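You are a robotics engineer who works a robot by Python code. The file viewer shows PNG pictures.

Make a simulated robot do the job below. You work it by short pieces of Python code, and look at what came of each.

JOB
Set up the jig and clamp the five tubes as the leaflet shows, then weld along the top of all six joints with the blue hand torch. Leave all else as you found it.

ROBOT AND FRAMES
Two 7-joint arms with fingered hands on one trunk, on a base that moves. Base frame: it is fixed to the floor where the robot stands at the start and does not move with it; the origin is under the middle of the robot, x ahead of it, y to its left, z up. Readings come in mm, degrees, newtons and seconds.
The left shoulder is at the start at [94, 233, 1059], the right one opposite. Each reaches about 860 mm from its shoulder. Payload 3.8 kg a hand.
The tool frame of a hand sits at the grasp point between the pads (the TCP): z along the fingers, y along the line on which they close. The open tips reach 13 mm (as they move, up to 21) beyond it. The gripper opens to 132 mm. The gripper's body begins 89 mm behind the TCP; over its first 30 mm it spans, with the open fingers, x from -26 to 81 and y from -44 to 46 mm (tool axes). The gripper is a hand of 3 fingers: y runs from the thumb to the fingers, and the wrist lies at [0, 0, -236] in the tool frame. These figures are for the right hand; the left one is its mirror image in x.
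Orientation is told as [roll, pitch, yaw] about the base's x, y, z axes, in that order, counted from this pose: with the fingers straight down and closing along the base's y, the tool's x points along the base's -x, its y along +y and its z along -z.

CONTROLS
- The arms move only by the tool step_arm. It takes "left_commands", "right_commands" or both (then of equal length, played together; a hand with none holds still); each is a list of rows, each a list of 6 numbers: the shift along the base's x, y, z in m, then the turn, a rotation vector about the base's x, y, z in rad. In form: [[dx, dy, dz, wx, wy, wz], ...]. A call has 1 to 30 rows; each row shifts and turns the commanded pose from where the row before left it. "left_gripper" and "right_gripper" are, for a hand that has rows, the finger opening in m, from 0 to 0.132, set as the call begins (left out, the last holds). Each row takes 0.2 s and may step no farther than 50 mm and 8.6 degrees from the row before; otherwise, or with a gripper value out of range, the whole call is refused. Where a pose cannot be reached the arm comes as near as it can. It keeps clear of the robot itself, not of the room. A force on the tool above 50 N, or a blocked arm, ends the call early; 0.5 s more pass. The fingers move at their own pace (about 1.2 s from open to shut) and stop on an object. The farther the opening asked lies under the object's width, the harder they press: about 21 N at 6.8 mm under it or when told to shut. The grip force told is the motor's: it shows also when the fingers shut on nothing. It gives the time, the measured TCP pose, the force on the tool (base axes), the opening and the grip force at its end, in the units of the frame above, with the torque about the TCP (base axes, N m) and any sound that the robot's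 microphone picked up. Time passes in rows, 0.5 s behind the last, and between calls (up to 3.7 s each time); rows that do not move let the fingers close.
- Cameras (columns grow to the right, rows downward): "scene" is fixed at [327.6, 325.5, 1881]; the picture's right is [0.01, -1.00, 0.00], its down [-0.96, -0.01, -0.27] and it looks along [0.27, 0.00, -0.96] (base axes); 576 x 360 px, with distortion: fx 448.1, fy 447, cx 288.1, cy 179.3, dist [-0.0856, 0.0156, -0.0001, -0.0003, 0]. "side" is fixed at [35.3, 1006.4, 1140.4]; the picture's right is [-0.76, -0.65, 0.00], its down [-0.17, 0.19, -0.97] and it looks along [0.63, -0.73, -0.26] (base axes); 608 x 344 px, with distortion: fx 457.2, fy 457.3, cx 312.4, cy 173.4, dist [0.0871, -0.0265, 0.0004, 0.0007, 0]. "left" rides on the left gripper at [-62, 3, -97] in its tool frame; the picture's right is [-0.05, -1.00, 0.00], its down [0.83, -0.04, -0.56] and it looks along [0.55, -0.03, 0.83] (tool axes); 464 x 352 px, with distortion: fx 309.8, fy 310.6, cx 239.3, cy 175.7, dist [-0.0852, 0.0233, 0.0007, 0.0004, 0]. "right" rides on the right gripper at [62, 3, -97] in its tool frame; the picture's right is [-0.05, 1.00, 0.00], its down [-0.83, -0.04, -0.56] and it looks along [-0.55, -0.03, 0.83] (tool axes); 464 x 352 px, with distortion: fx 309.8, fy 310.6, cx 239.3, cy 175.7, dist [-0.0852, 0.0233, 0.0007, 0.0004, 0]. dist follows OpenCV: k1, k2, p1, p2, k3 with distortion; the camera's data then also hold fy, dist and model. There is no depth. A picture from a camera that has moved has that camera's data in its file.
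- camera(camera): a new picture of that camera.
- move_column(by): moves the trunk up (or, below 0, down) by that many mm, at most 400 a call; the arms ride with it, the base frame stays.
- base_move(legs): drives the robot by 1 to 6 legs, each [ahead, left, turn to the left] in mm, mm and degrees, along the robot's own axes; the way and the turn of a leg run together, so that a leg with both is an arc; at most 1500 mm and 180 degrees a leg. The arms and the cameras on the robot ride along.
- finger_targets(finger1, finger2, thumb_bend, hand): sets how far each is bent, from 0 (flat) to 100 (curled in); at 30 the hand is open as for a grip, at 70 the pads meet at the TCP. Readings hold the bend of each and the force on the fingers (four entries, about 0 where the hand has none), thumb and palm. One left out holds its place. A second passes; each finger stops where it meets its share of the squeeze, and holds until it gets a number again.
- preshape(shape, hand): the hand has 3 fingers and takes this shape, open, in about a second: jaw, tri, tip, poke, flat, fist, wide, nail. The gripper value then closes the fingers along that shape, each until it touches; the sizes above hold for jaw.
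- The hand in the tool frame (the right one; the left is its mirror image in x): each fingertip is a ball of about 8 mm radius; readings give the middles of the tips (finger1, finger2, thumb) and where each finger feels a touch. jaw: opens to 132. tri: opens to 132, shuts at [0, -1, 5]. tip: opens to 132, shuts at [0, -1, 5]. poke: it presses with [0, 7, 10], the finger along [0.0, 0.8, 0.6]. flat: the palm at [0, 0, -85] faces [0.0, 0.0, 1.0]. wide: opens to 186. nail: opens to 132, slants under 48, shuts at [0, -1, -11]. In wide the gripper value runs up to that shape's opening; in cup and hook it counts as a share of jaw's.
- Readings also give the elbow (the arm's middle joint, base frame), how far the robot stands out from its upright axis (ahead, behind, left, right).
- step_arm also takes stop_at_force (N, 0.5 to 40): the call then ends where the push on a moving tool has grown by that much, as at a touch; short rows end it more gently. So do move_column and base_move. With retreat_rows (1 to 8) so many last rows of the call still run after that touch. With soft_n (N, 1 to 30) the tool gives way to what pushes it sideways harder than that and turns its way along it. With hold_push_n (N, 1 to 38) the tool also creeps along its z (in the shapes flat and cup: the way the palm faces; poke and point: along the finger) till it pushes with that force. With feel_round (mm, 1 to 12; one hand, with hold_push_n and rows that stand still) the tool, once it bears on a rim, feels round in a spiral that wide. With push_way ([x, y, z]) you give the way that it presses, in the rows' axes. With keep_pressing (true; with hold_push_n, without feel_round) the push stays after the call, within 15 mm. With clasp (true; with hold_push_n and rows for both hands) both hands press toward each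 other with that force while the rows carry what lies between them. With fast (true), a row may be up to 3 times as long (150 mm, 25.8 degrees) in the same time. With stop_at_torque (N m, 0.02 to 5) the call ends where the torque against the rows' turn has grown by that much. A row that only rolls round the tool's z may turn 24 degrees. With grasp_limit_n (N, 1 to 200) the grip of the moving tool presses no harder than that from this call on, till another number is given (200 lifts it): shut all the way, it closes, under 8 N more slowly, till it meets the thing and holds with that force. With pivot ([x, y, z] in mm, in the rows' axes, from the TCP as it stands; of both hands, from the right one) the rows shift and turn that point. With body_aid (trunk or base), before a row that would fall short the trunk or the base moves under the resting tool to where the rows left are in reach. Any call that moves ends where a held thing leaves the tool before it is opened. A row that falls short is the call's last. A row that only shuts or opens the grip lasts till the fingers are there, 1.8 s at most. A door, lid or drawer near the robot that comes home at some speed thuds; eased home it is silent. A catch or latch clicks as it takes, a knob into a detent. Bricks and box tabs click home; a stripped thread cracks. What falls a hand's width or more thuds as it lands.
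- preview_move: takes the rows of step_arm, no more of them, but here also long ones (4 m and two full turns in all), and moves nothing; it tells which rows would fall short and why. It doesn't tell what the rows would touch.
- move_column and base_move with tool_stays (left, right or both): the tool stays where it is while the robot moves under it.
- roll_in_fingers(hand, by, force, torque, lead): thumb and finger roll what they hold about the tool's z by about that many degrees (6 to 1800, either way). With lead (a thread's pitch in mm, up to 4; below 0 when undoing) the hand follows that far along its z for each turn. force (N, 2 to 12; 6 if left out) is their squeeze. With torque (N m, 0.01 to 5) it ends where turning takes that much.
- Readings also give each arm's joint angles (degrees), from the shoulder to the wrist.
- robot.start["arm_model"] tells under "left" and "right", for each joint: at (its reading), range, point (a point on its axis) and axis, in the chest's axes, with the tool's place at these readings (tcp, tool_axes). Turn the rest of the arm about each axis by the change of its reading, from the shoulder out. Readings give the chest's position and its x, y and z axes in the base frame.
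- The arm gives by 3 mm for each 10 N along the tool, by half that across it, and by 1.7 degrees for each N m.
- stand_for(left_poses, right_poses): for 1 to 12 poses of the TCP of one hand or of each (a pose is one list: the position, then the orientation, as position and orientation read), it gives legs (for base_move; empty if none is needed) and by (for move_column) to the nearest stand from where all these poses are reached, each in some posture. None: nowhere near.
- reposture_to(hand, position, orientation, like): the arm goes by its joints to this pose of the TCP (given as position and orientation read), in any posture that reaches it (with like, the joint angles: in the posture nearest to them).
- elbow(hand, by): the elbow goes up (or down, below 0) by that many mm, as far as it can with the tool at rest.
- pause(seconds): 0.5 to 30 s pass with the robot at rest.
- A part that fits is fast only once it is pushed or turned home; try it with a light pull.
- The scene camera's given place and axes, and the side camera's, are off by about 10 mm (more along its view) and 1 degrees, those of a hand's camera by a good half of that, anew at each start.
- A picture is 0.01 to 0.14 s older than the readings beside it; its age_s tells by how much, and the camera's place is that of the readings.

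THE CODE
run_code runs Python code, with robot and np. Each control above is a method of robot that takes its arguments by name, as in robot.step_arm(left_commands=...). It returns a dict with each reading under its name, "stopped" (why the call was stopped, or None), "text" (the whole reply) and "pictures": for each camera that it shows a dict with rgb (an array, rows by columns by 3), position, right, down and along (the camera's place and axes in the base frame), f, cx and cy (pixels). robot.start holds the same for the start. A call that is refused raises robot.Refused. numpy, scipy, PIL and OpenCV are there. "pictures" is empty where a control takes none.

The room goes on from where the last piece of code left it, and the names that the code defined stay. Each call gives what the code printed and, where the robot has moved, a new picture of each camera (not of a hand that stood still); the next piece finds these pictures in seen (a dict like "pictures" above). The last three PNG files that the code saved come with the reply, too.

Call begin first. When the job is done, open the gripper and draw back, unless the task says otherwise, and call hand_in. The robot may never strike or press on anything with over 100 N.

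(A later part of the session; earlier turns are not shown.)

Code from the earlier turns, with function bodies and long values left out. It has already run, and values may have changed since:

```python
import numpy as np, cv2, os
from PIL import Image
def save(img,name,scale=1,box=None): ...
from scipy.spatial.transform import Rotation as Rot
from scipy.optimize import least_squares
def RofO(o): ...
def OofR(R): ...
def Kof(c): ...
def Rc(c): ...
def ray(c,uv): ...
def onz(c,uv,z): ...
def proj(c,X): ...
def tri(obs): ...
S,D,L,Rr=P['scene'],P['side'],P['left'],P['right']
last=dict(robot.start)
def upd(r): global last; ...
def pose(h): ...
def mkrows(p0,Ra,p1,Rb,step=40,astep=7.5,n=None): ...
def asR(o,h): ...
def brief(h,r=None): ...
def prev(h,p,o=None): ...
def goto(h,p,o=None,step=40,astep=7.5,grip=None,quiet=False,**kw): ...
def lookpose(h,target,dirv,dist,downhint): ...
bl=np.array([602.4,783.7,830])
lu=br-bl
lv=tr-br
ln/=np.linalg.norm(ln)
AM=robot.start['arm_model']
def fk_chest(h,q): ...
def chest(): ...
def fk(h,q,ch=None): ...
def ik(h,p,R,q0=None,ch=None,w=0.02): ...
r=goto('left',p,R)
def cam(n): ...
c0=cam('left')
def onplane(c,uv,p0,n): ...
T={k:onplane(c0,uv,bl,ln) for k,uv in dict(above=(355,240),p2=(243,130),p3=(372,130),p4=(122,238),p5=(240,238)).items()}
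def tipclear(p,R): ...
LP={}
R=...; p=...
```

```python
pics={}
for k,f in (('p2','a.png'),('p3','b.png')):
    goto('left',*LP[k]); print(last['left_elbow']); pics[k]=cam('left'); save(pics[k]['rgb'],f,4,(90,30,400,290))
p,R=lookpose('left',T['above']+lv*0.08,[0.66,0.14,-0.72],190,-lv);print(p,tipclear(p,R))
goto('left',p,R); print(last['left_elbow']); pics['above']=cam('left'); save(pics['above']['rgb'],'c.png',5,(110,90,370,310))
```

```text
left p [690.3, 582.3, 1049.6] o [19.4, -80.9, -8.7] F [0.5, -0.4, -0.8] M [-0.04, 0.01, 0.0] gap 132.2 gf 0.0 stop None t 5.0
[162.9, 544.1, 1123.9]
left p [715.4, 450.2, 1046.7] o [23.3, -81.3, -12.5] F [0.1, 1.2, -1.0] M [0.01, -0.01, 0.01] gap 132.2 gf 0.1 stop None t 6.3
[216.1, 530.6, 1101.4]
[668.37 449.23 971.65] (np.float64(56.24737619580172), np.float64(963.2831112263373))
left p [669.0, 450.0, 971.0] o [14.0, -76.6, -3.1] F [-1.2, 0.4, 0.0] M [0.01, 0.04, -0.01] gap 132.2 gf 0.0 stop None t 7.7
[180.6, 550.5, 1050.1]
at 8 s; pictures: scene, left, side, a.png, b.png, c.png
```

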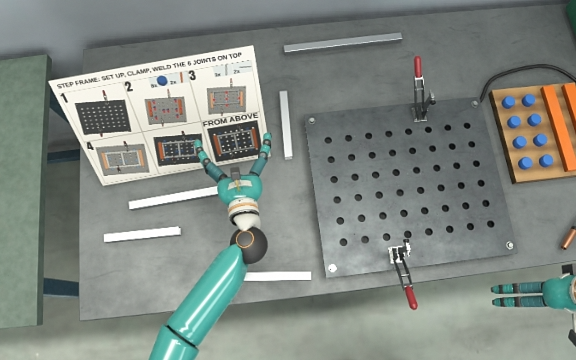

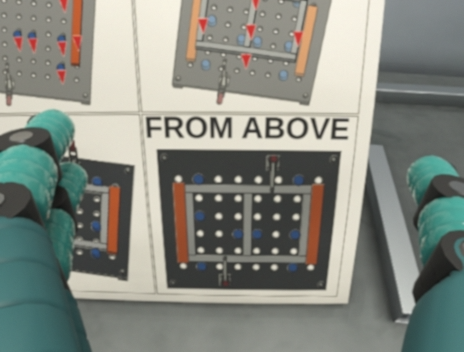

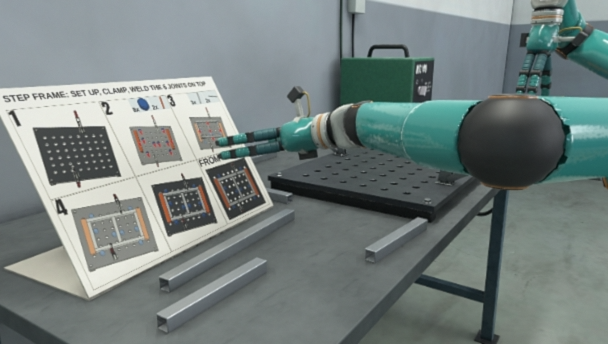

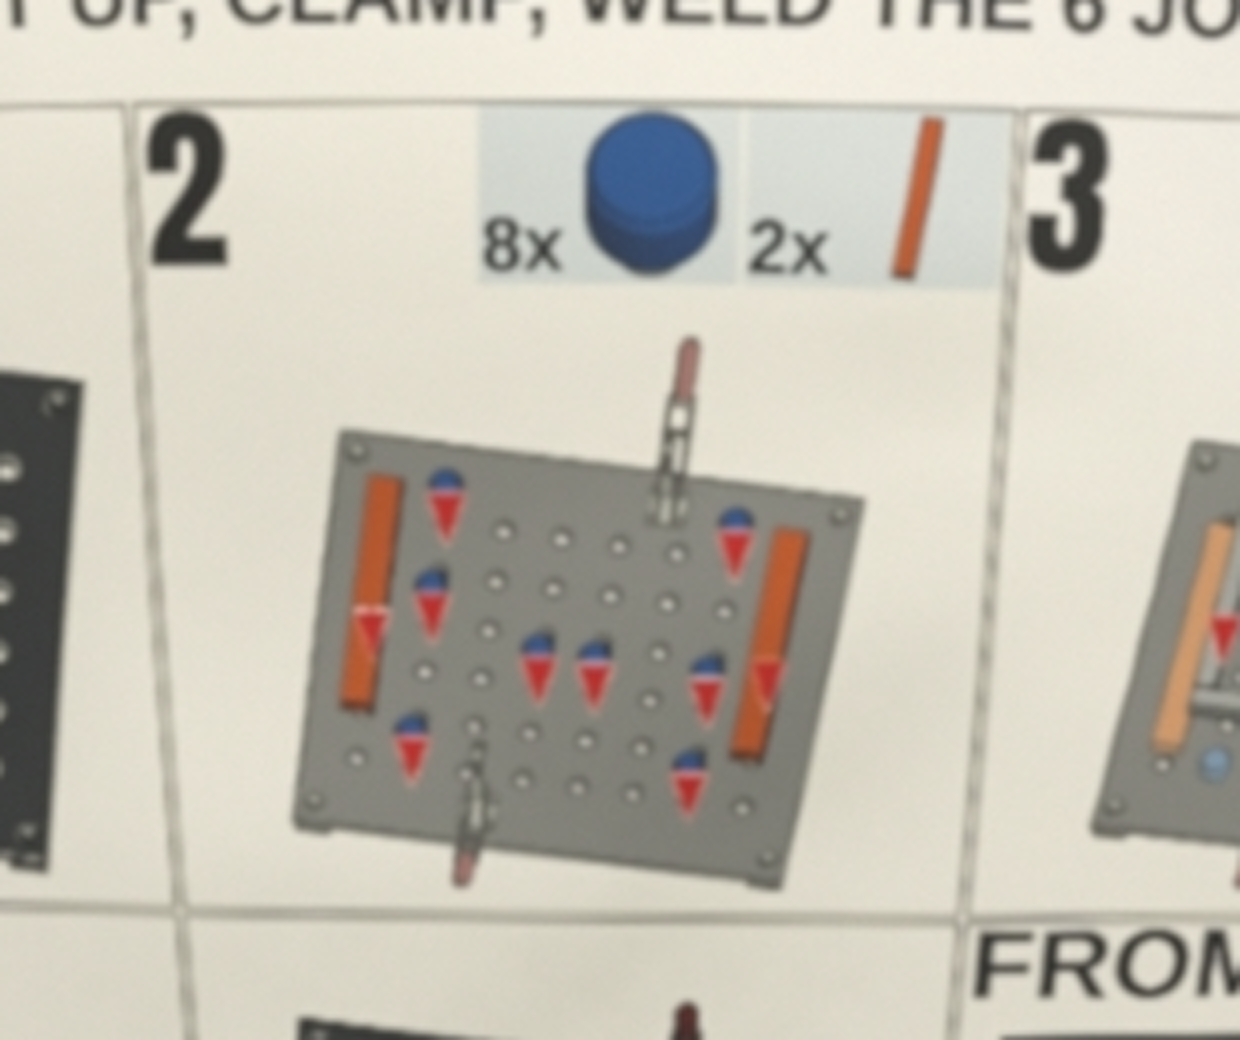

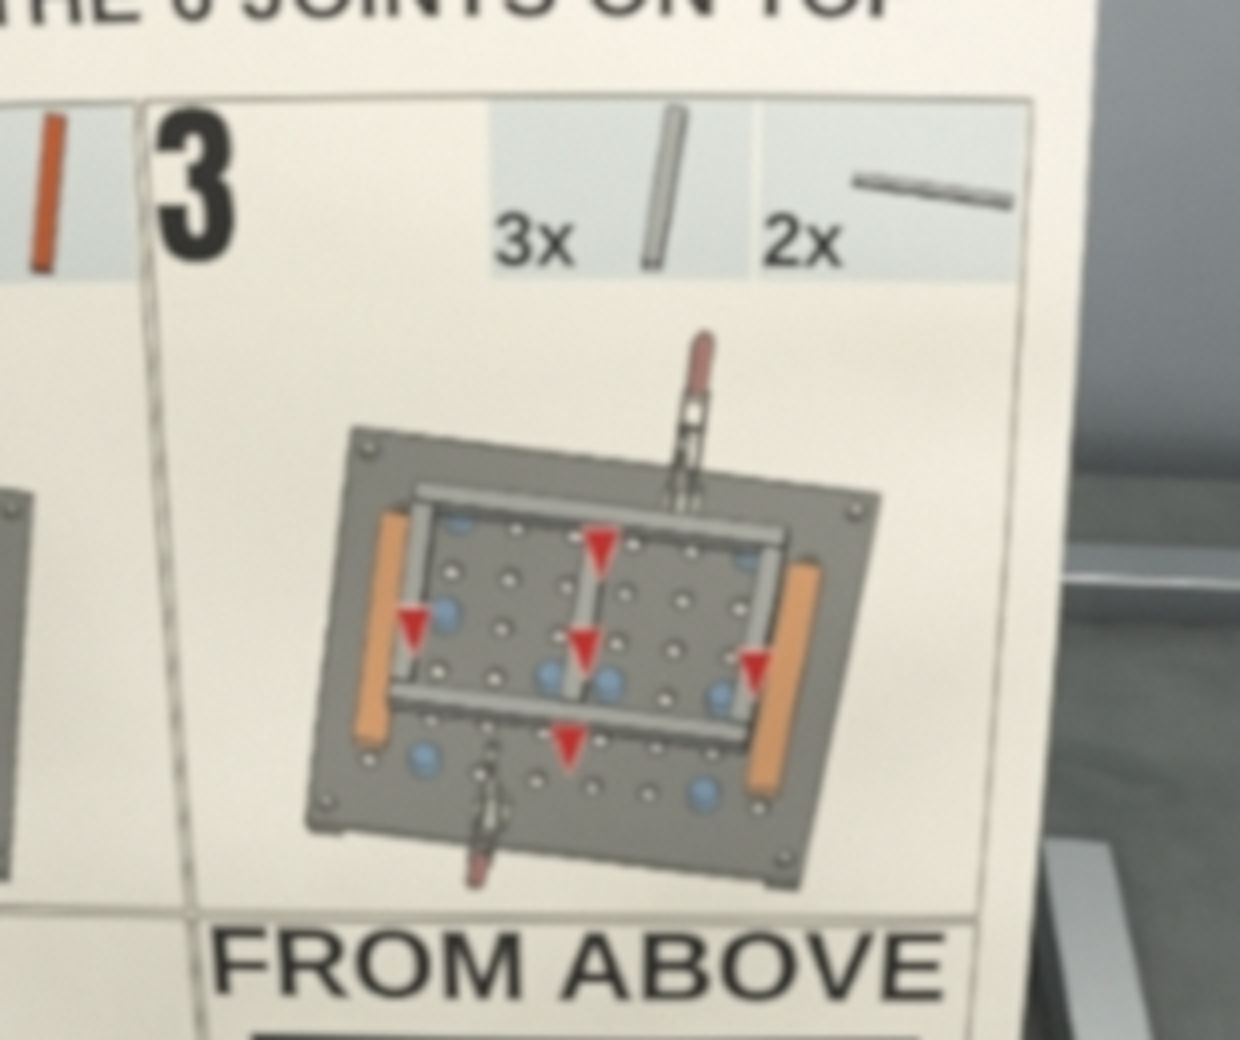

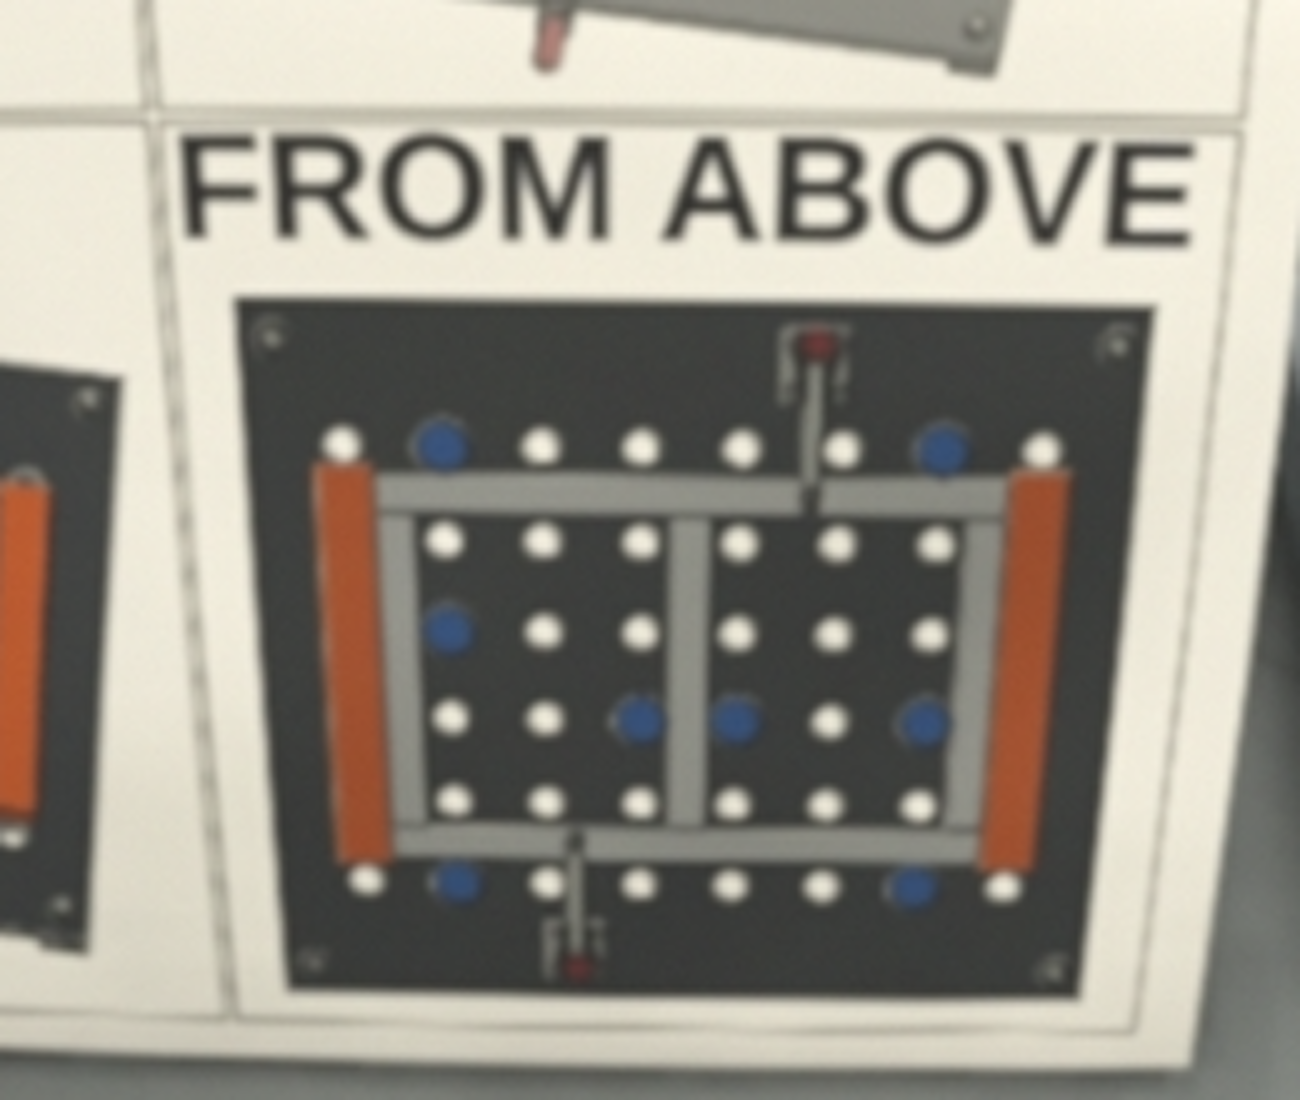

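```python
for k,f in (('p5','a.png'),('p4','b.png')):
    p,R=lookpose('left',T[k]+lv*0.08,[0.66,0.14,-0.72],190,-lv)
    goto('left',p,R); print(last['left_elbow']); pics[k]=cam('left'); save(pics[k]['rgb'],f,4,(110,90,370,310))
goto('left',[500,560,1100],None)
```

```text
left p [645.8, 574.8, 976.3] o [15.4, -76.2, -4.6] F [0.9, 0.2, 0.7] M [0.02, -0.02, -0.01] gap 132.2 gf 0.0 stop None t 9.1
[122.1, 561.6, 1058.2]
left p [620.3, 702.5, 974.6] o [14.9, -76.3, -3.8] F [-0.6, -0.5, 0.0] M [-0.02, -0.03, -0.01] gap 132.2 gf 0.1 stop None t 10.3
[123.9, 555.5, 1097.9]
left p [500.9, 560.3, 1098.7] o [15.1, -76.3, -3.7] F [0.0, -0.2, -0.4] M [-0.04, 0.03, -0.04] gap 132.2 gf 0.1 stop None t 12.2
at 12 s; pictures: scene, left, side, a.png, b.png
```

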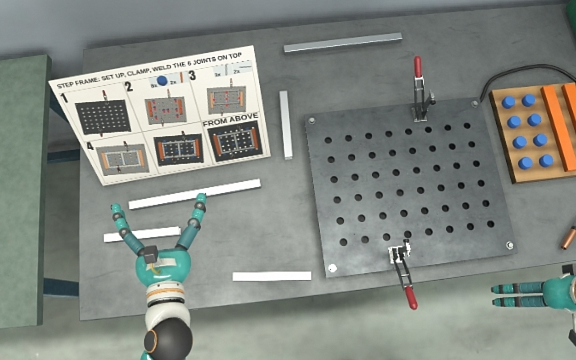

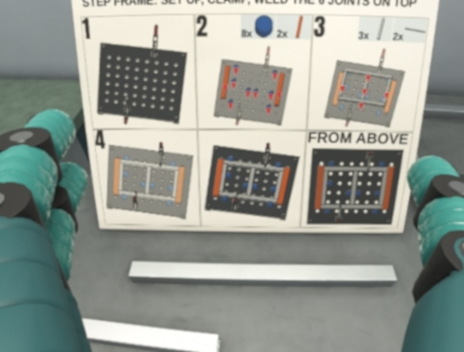

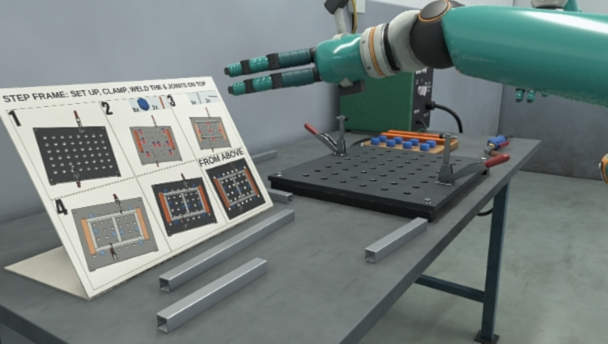

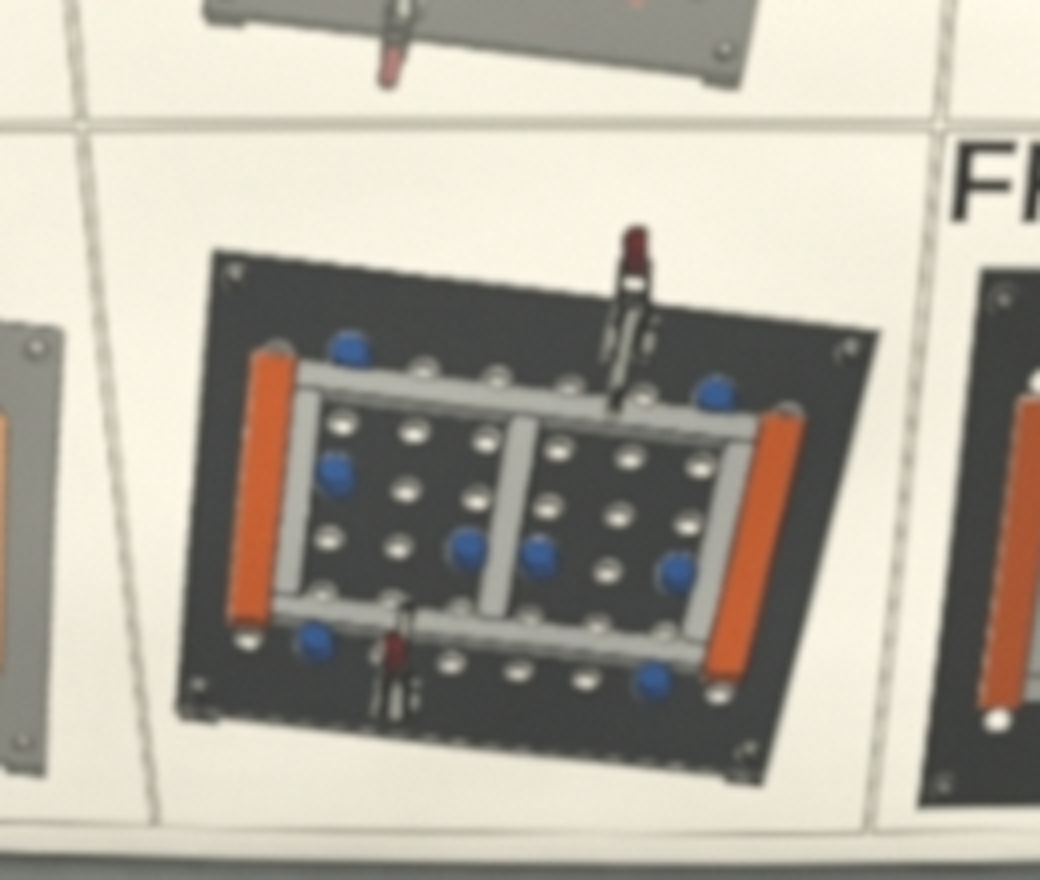

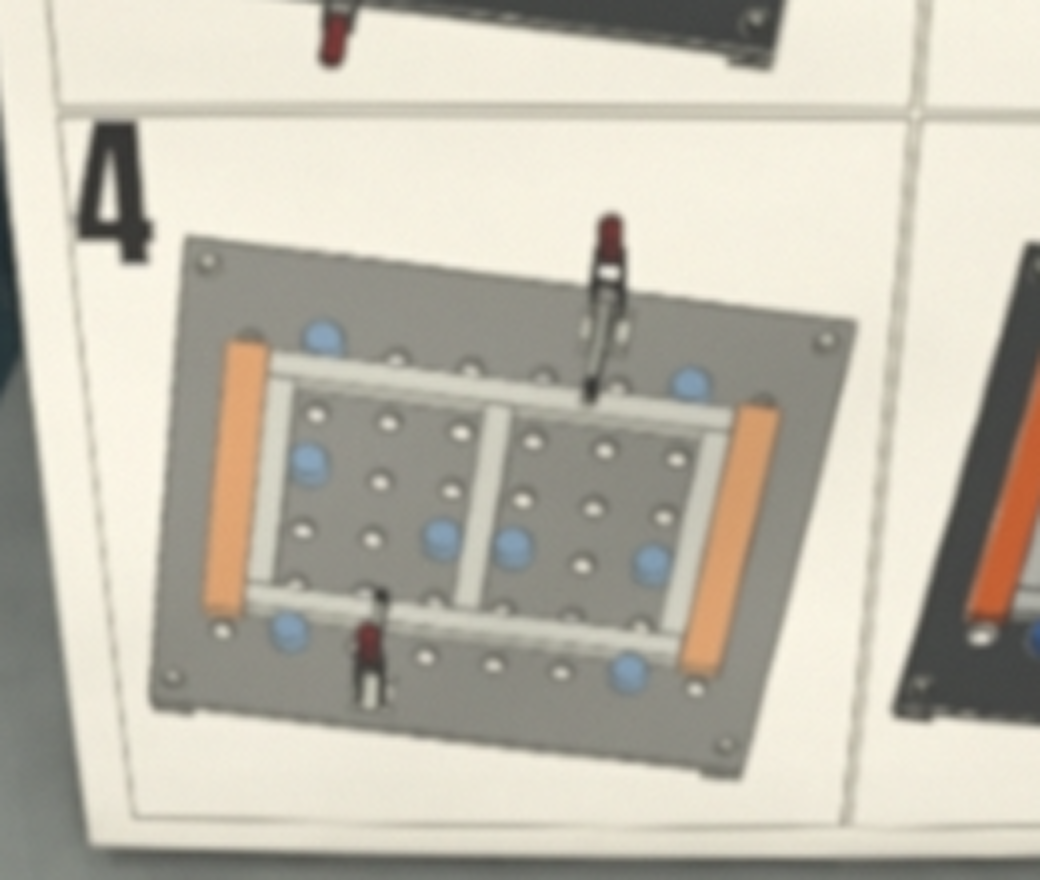

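```python
print(onz(D,(495,141),845),onz(D,(410,131),825),onz(D,(341,130),825),onz(S,(565,246),835),onz(S,(520,135),860))
goto('right',[450,-380,1120],[0,-10,0]); c=cam('right'); pics['r1']=c
save(c['rgb'][::-1,::-1],'a.png',2.5)
print(last['right_elbow'],last['right_joint angles'])
```

```text
[ 571.   -561.65  845.  ] [ 947.36 -669.24  825.  ] [1178.98 -508.05  825.  ] [ 460.05 -339.79  835.  ] [ 734.37 -249.18  860.  ]
right p [449.9, -380.7, 1118.5] o [0.3, -9.5, 0.4] F [0.0, 0.0, -0.4] M [0.02, 0.0, -0.02] gap 131.5 gf 0.0 stop None t 14.2
[208.4, -514.0, 1175.3] [137.2, 98.0, -65.4, 96.9, 110.0, -116.1, -54.6]
at 14 s; pictures: scene, right, side, a.png
```

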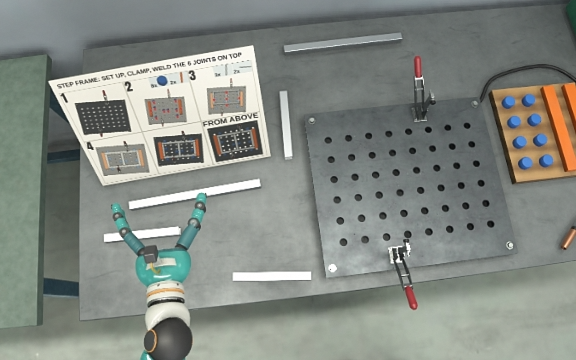

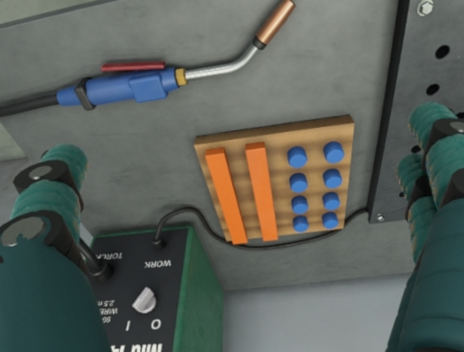

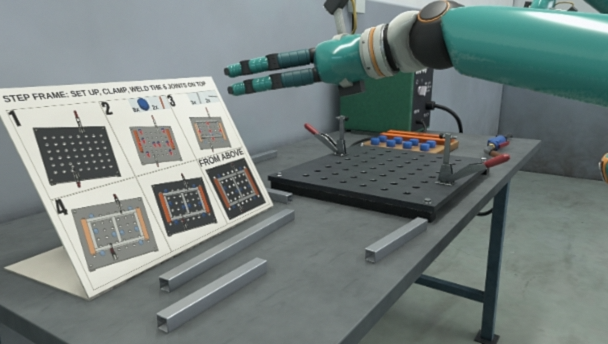

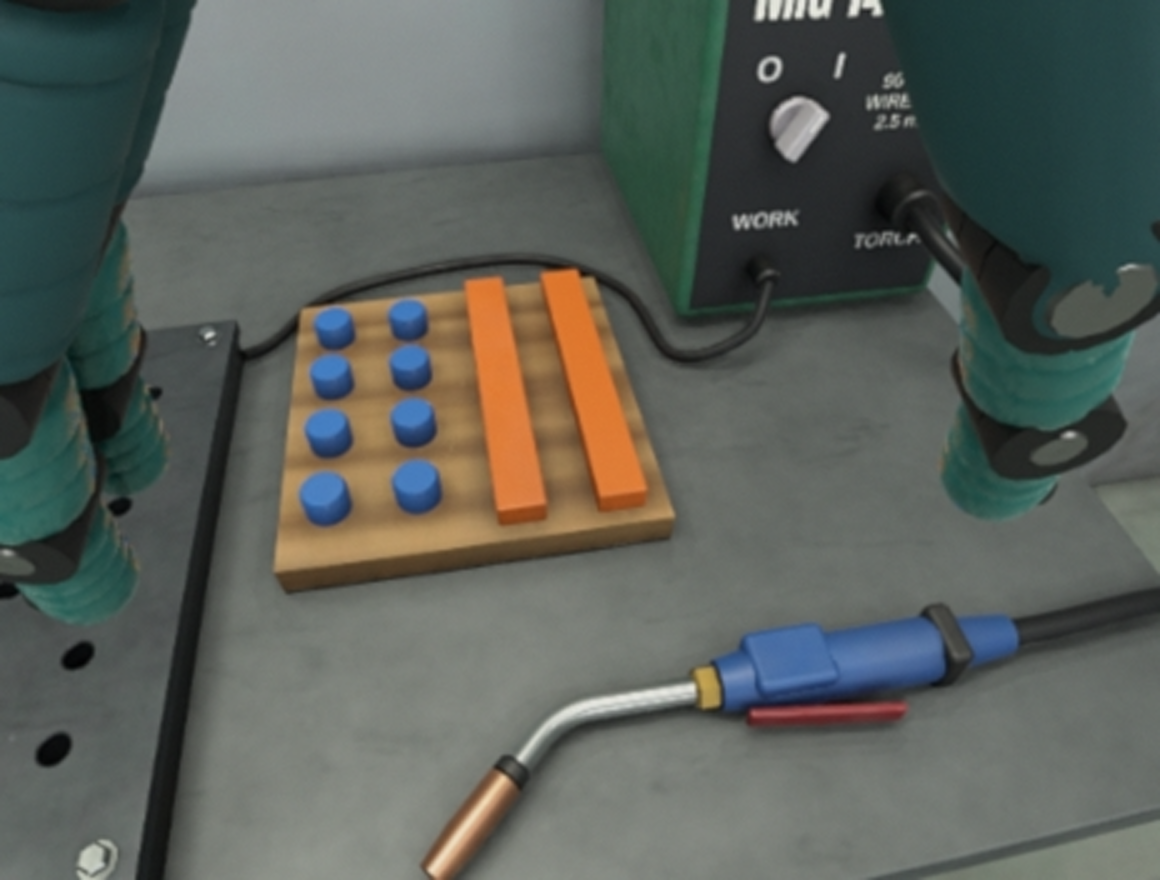

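```python
print(onz(c,(193,226),825),onz(c,(96,236),825))
p,R=lookpose('right',[850,-590,960],[0.85,-0.2,-0.42],380,[0,0,1]);print(p,OofR(R))
r=prev('right',p,R)
```

```text
[ 861.71 -488.09  825.  ] [ 885.87 -696.82  825.  ]
[ 615.64 -533.75 1072.2 ] [ -1.83 -30.53  -9.91]
every row is in reach
right fingertips at the last pose, as now bent (base frame): [[622.0, -460.0, 1060.0], [642.0, -464.0, 1072.0], [603.0, -608.0, 1071.0]]
at 14 s; pictures: scene, side
```

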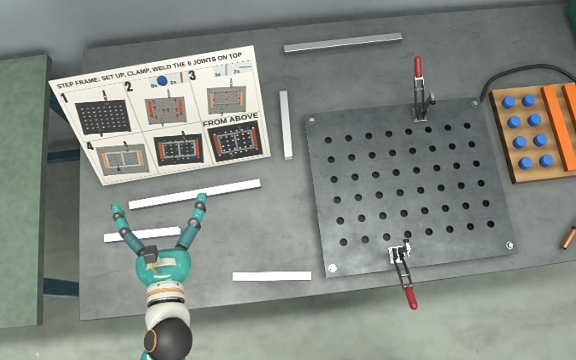

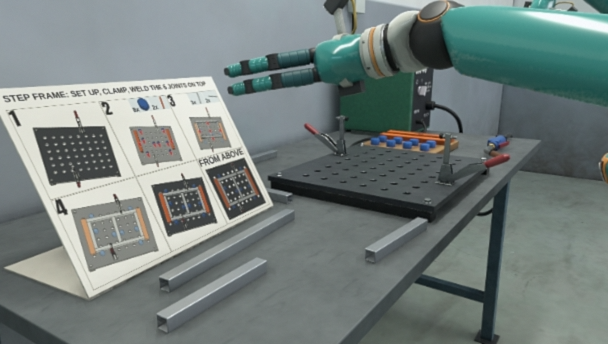

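```python
goto('right',p,R); c=cam('right'); pics['r2']=c
save(c['rgb'][::-1,::-1],'a.png',2.5)
goto('right',[500,-520,1040],[0,5,0]); c=cam('right'); pics['r3']=c
save(c['rgb'][::-1,::-1],'b.png',2.5)
print(last['right_elbow'],last['right_joint angles'])
```

```text
right p [615.3, -535.6, 1073.1] o [-1.8, -30.9, -10.4] F [0.2, 0.6, -1.3] M [0.03, -0.01, 0.0] gap 131.5 gf 0.1 stop None t 15.8
right p [500.0, -518.3, 1040.3] o [-0.2, 4.6, 0.2] F [-0.8, -0.2, 0.1] M [0.01, -0.05, 0.0] gap 131.5 gf 0.1 stop None t 17.2
[238.7, -500.9, 1166.0] [135.5, 92.5, -86.0, 64.5, 100.9, -115.2, -87.9]
at 17 s; pictures: scene, right, side, a.png, b.png
```

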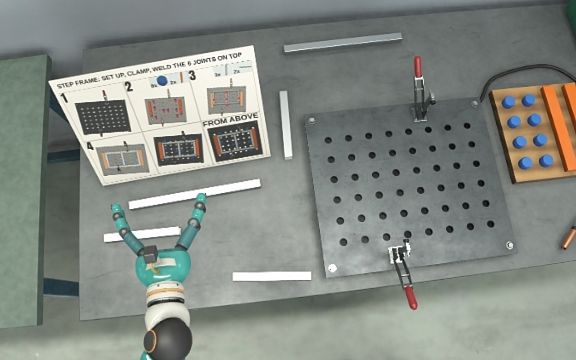

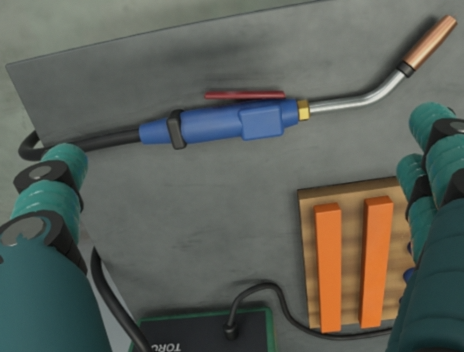

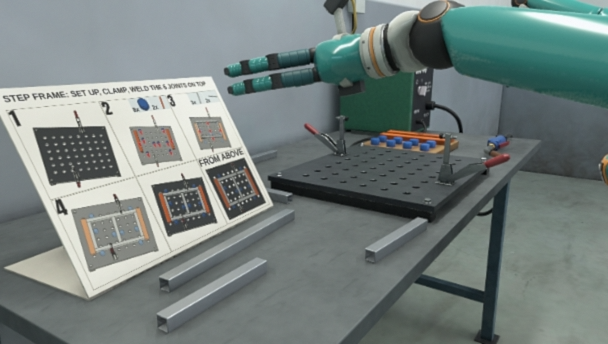

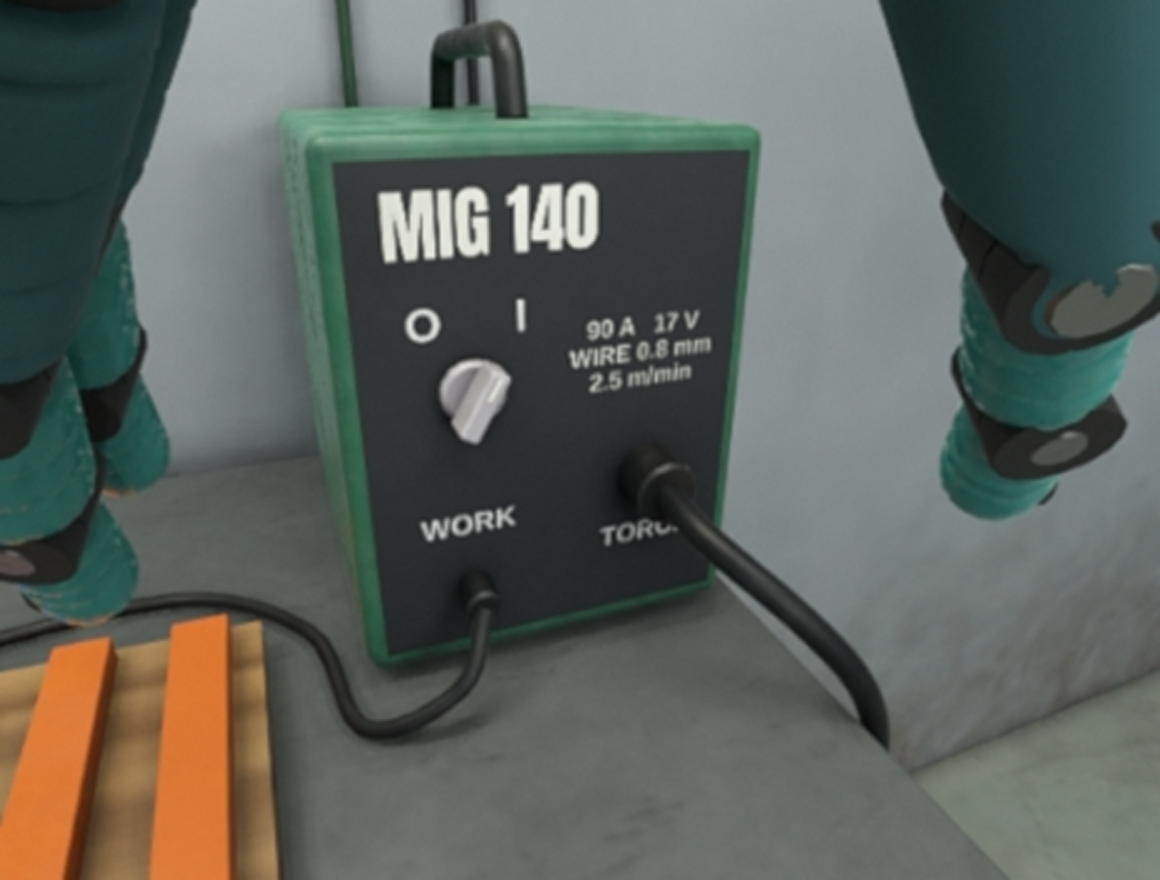

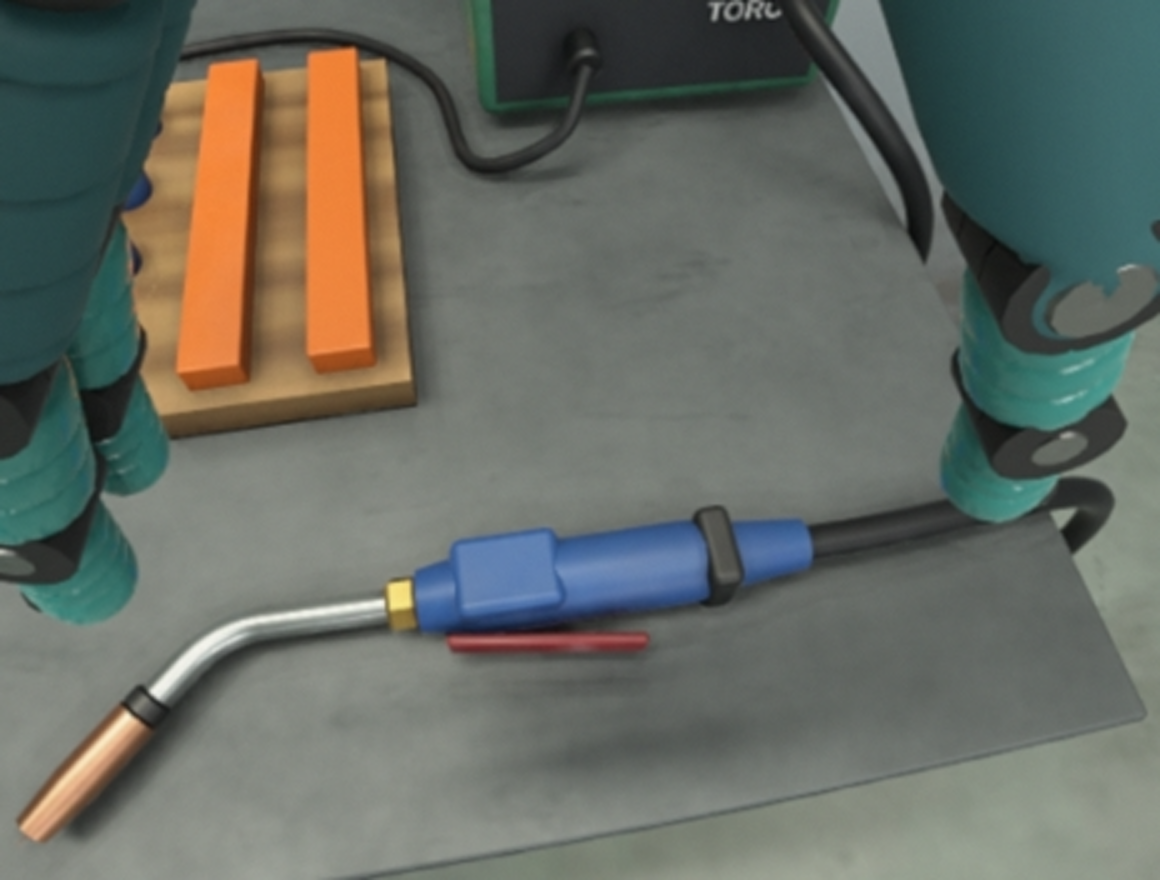

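```python
goto('right',[400,-400,1040],[0,0,0])
goto('left',[330,560,1040],[0,0,70]); c=cam('left'); pics['l1']=c
save(c['rgb'],'a.png',2.5)
print(last['left_elbow'],last['left_joint angles'],last['stands out'])
```

```text
right p [399.7, -400.0, 1039.6] o [0.0, 0.0, 0.1] F [0.0, 0.3, -0.3] M [-0.04, -0.02, -0.01] gap 131.5 gf 0.1 stop None t 18.5
left p [328.4, 558.9, 1041.2] o [0.1, 0.3, 70.2] F [-0.1, -0.5, 0.1] M [-0.03, 0.01, 0.0] gap 132.2 gf 0.0 stop None t 21.4
[63.9, 551.5, 1141.3] [-55.9, 95.6, 109.9, 90.6, -74.0, 115.7, -15.3] [451.0, 280.0, 646.0, 606.0]
at 21 s; pictures: scene, right, left, side, a.png
```

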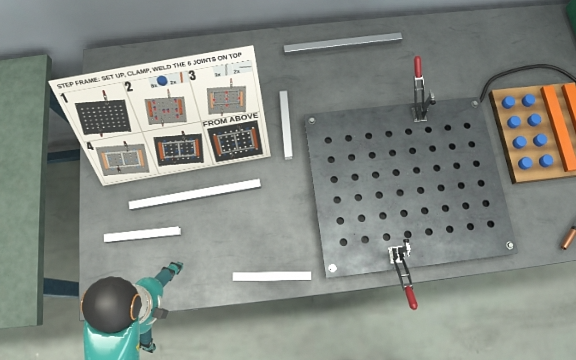

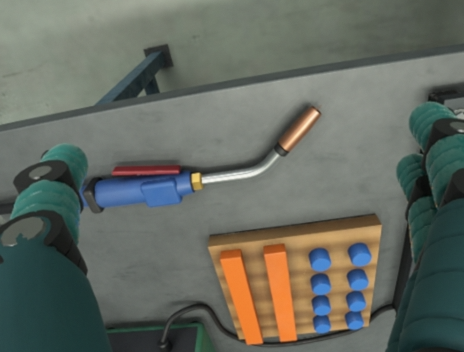

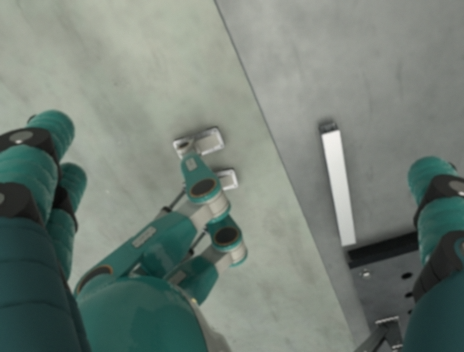

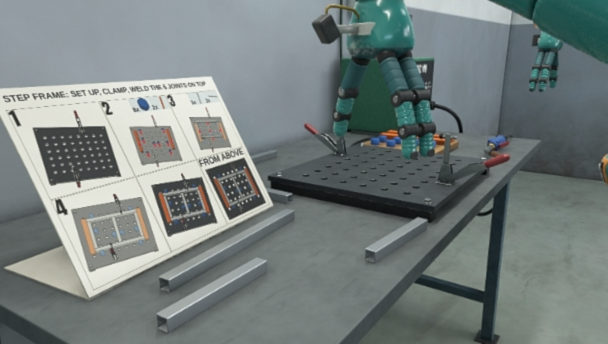

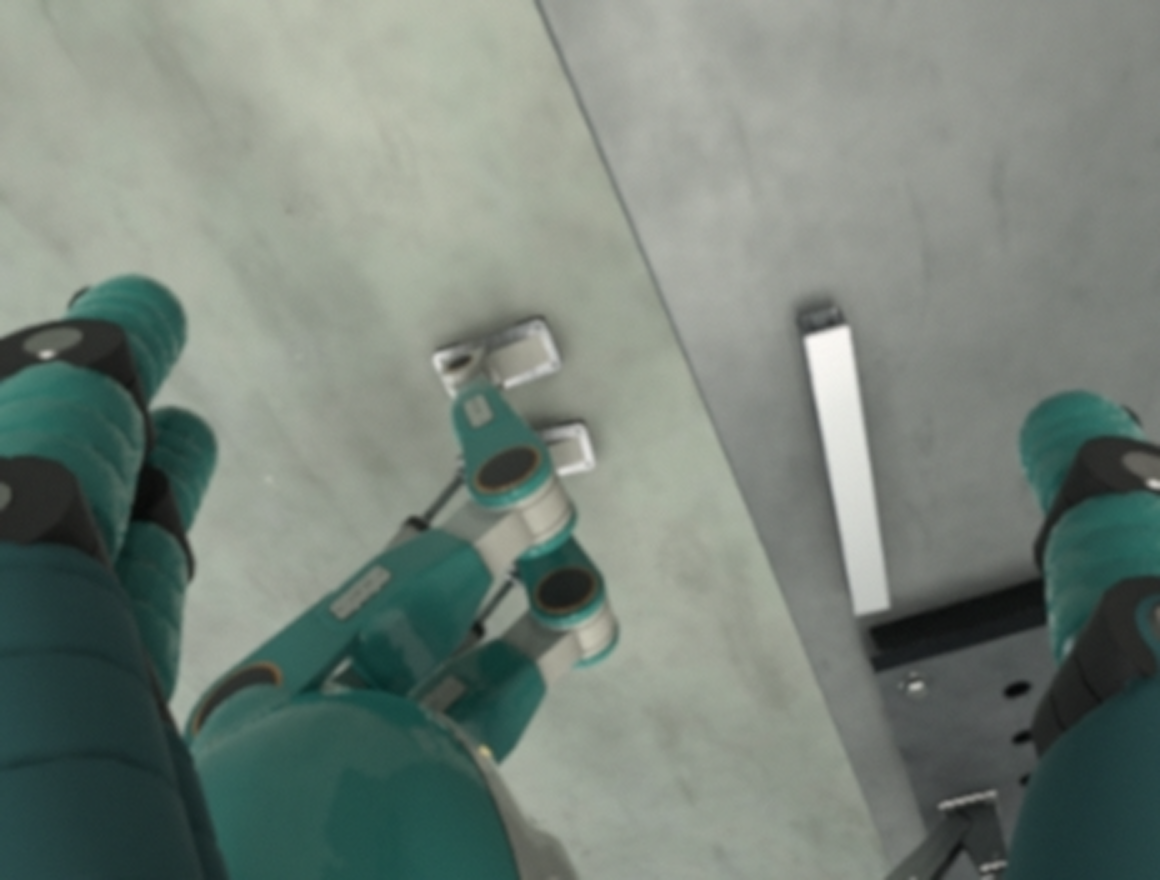

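```python
print('chest sticker',tri([(L,(738/2.5,665/2.5)),(c,(484/2.5,750/2.5))]))
print('knee',tri([(L,(672/2.5,435/2.5)),(c,(545/2.5,512/2.5))]))
print('near handle tip',tri([(S,(413.6,307.5)),(D,(508,157)),(L,(355.5,256))]))
print('far handle tip',tri([(S,(417.6,57.5)),(D,(305.5,125))]))
print('near arm tip',tri([(S,(407,249)),(D,(447,134)),(L,(392,178))]))
print('edge',onz(S,[(80,320),(300,298),(560,263)],825))
print(robot.stand_for(right_poses=[[724,184,880,0,0,6],[750,-390,880,0,0,6],[480,200,880,0,0,6]])['text'])
print(robot.stand_for(left_poses=[[950,165,840,0,0,96],[724,44,880,0,0,96]])['text'])
```

```text
chest sticker (array([ 73.36,  65.49, 731.39]), [array([-0.3, -1. ]), array([-0.5,  0.8])])
knee (array([126.3 , 106.07, 468.36]), [array([-0.7, -1.8]), array([-1.1,  1.5])])
near handle tip (array([324.47,  68.86, 933.88]), [array([-1. , -1.9]), array([1.6, 0.7]), array([1.2, 1.7])])
far handle tip (array([903.85,  21.1 , 935.43]), [array([-0.8, -1.1]), array([1.1, 0.3])])
near arm tip (array([444.44,  85.28, 968.  ]), [array([-1. , -3.4]), array([2.2, 1.1]), array([0.2, 4.3])])
edge [[ 280.91  804.65  825.  ]
 [ 340.54  298.35  825.  ]
 [ 420.36 -327.45  825.  ]]
legs: [[150.0, 0.0, 0.0], [0.0, 0.0, 30.0]]
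by: -100.0
legs: [[375.0, -225.0, 0.0], [0.0, 0.0, -15.0]]
by: 100.0
at 21 s; pictures: scene, side
```

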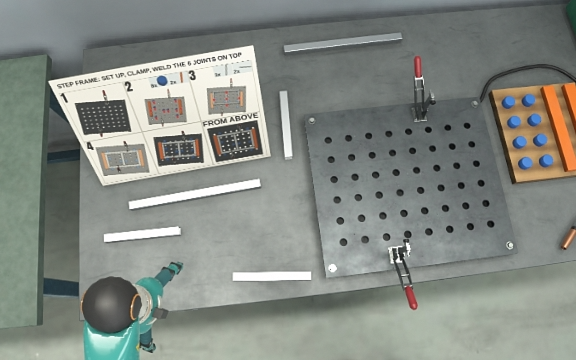

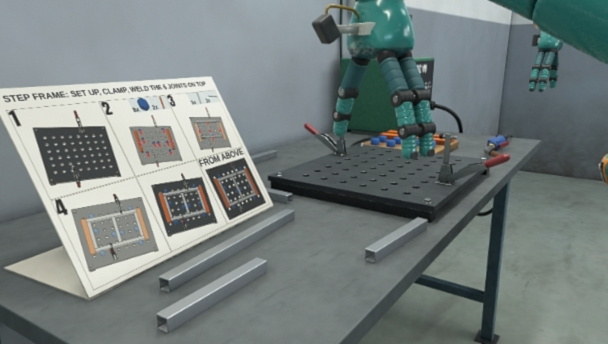

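```python
p,R=lookpose('left',[120,0,950],[-0.45,-0.85,-0.3],520,[0,0,1]);print(p,OofR(R))
r=prev('left',p,R)
p2,R2=lookpose('left',[120,0,950],[-0.45,-0.85,-0.3],520,[0,0,-1]);print(p2,OofR(R2))
r=prev('left',p2,R2)
p3,R3=lookpose('right',[120,0,950],[-0.55,0.8,-0.3],520,[0,0,1]);print(p3,OofR(R3))
r=prev('right',p3,R3)
```

```text
[ 302.22  341.21 1068.44] [-2.49 38.88 58.25]
every row is in reach
left fingertips at the last pose, as now bent (base frame): [[242.0, 385.0, 1055.0], [233.0, 369.0, 1069.0], [367.0, 302.0, 1068.0]]
[ 299.16  341.4  1072.48] [169.87 -73.33  72.6 ]
left hand would fall short: row 1, 2, 3, 4, 5, 6, 7, 8, 9, 10, 11, 12, 13, 14, 15 (row 1: joint 1, 6 at its end (1 is at the shoulder); short by 9.0 mm and 7.0 degrees; another posture of the arm reaches the last pose; with body_aid the robot looks for a place from which the rows are in reach)
left fingertips at the last pose, as now bent (base frame): [[365.0, 308.0, 1090.0], [363.0, 301.0, 1067.0], [232.0, 373.0, 1070.0]]
[ 339.34 -320.94 1066.61] [ -2.47 -39.03 128.2 ]
every row is in reach
right fingertips at the last pose, as now bent (base frame): [[284.0, -370.0, 1052.0], [272.0, -355.0, 1067.0], [398.0, -274.0, 1065.0]]
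at 21 s; pictures: scene, side
```

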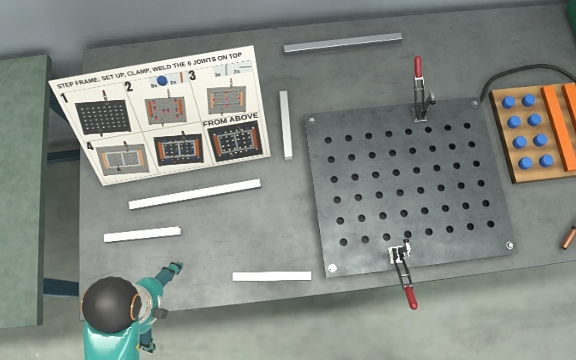

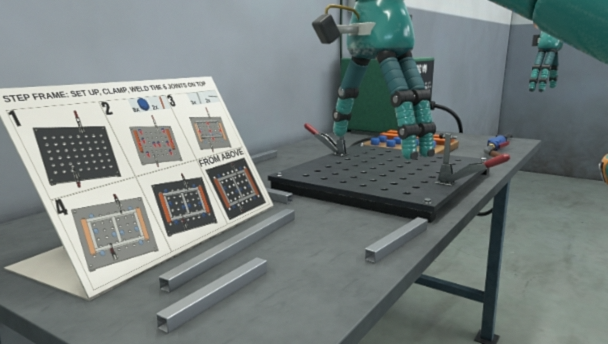

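```python
goto('left',p,R); c=cam('left'); pics['l2']=c
im=cv2.resize(c['rgb'],None,fx=2.5,fy=2.5,interpolation=cv2.INTER_CUBIC)
for x in (50,100,150,200,250,300):
    for z in (700,800,850,900,950,1000,1050,1100,1200):
        u=proj(c,[x,0,z])*2.5
        cv2.circle(im,(int(u[0]),int(u[1])),3,(255,255,0),-1)
        if x in(100,300): cv2.putText(im,f'{x},{z}',(int(u[0]),int(u[1])),0,0.5,(255,0,0),1)
Image.fromarray(im).save('a.png')
print(last['left_joint angles'])
```

```text
left p [302.4, 340.5, 1069.7] o [-2.6, 38.4, 58.3] F [-0.9, -0.1, 0.1] M [-0.01, -0.02, 0.0] gap 132.2 gf 0.1 stop None t 23.1
[-47.8, 103.0, 101.6, 100.8, -29.4, 109.6, 5.5]
at 23 s; pictures: scene, left, side, a.png
```

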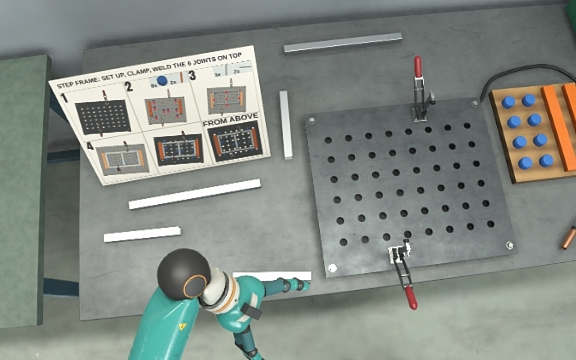

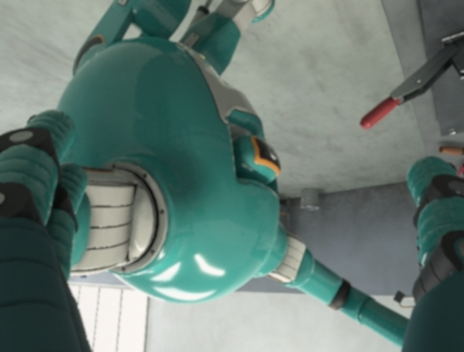

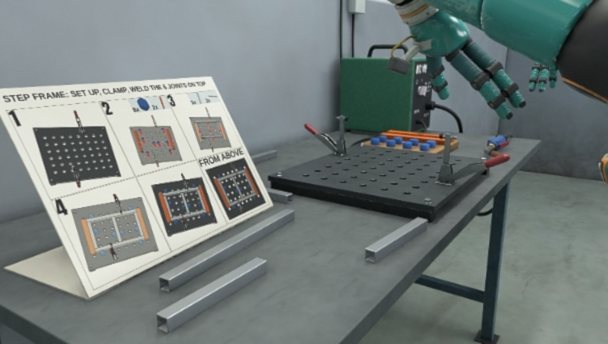

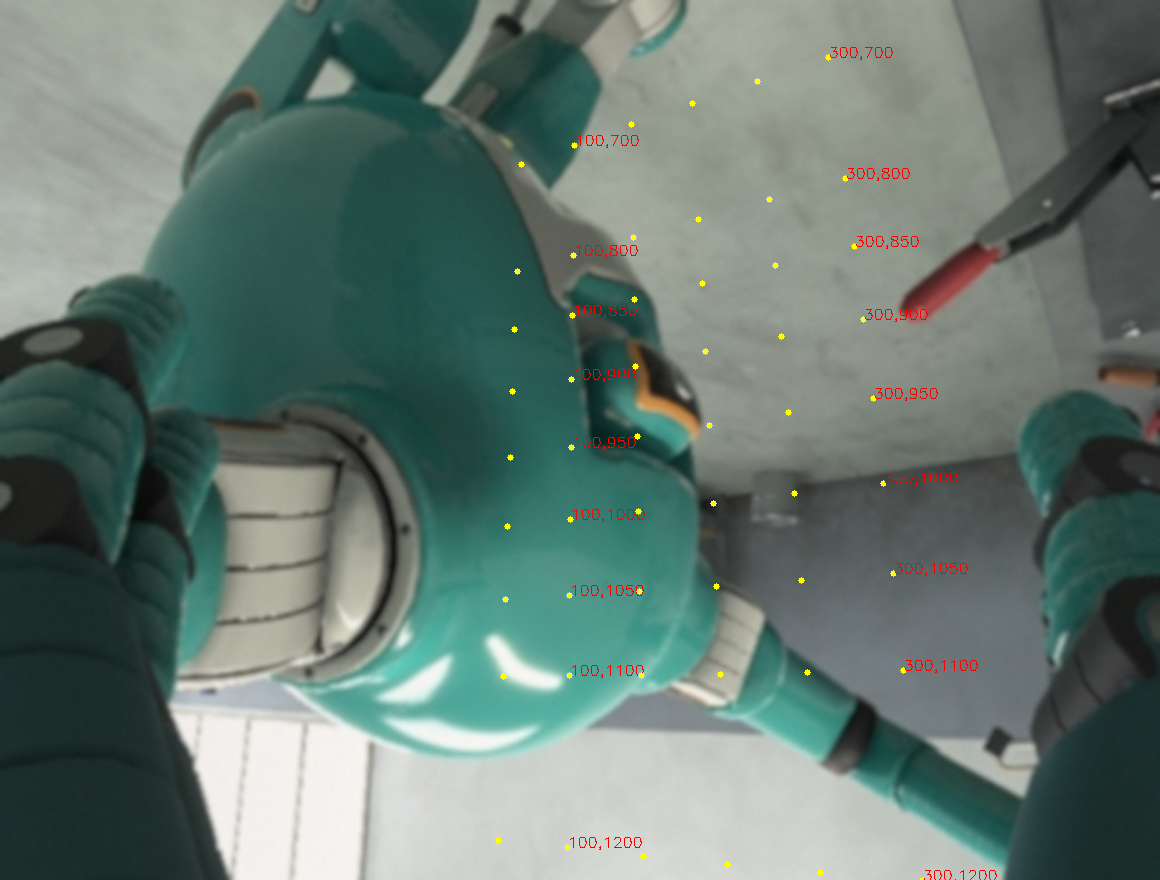

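```python
goto('left',[400,450,1060],[0,0,30])
print(last['left_joint angles'])
r=upd(robot.move_column(by=65)); print(r['chest position'],r['chest axes'],r['trunk travel left (down, up)'],r['left_position'],r['robot x, y, heading'],r['stands out'])
r=upd(robot.move_column(by=65)); print(r['chest position'],r['chest axes'],r['trunk travel left (down, up)'],r['left_position'],r['robot x, y, heading'],r['stands out'])
print(fk('left',last['left_joint angles'])[2][1],last['left_joint angles'])
c=cam('left');save(c['rgb'],'a.png',1.5)
```

```text
left p [333.0, 378.4, 1064.0] o [-4.3, 25.9, 48.3] F [0.6, 0.0, -0.2] M [-0.01, -0.01, -0.01] gap 132.2 gf 0.0 stop None t 24.1
[-54.4, 107.5, 110.2, 95.6, -42.3, 114.9, -7.1]
[27.5, -0.7, 1118.9] [[0.9307, 0.0, -0.3657], [0.0, 1.0, 0.0002], [0.3657, -0.0002, 0.9307]] [-416.0, 66.0] [333.7, 377.3, 1125.5] [-3.9, 2.6, -0.2] [454.0, 280.0, 602.0, 602.0]
[-17.0, -0.7, 1183.0] [[0.9928, 0.0001, -0.12], [-0.0001, 1.0, -0.0001], [0.12, 0.0001, 0.9928]] [-482.0, 0.0] [335.0, 377.2, 1192.8] [-3.8, 2.6, -0.2] [455.0, 280.0, 563.0, 584.0]
[  -5.38  241.68 1183.33] [-24.7, 129.0, 37.2, 82.3, -30.3, 103.7, -27.8]
at 27 s; pictures: scene, right, left, side, a.png
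```

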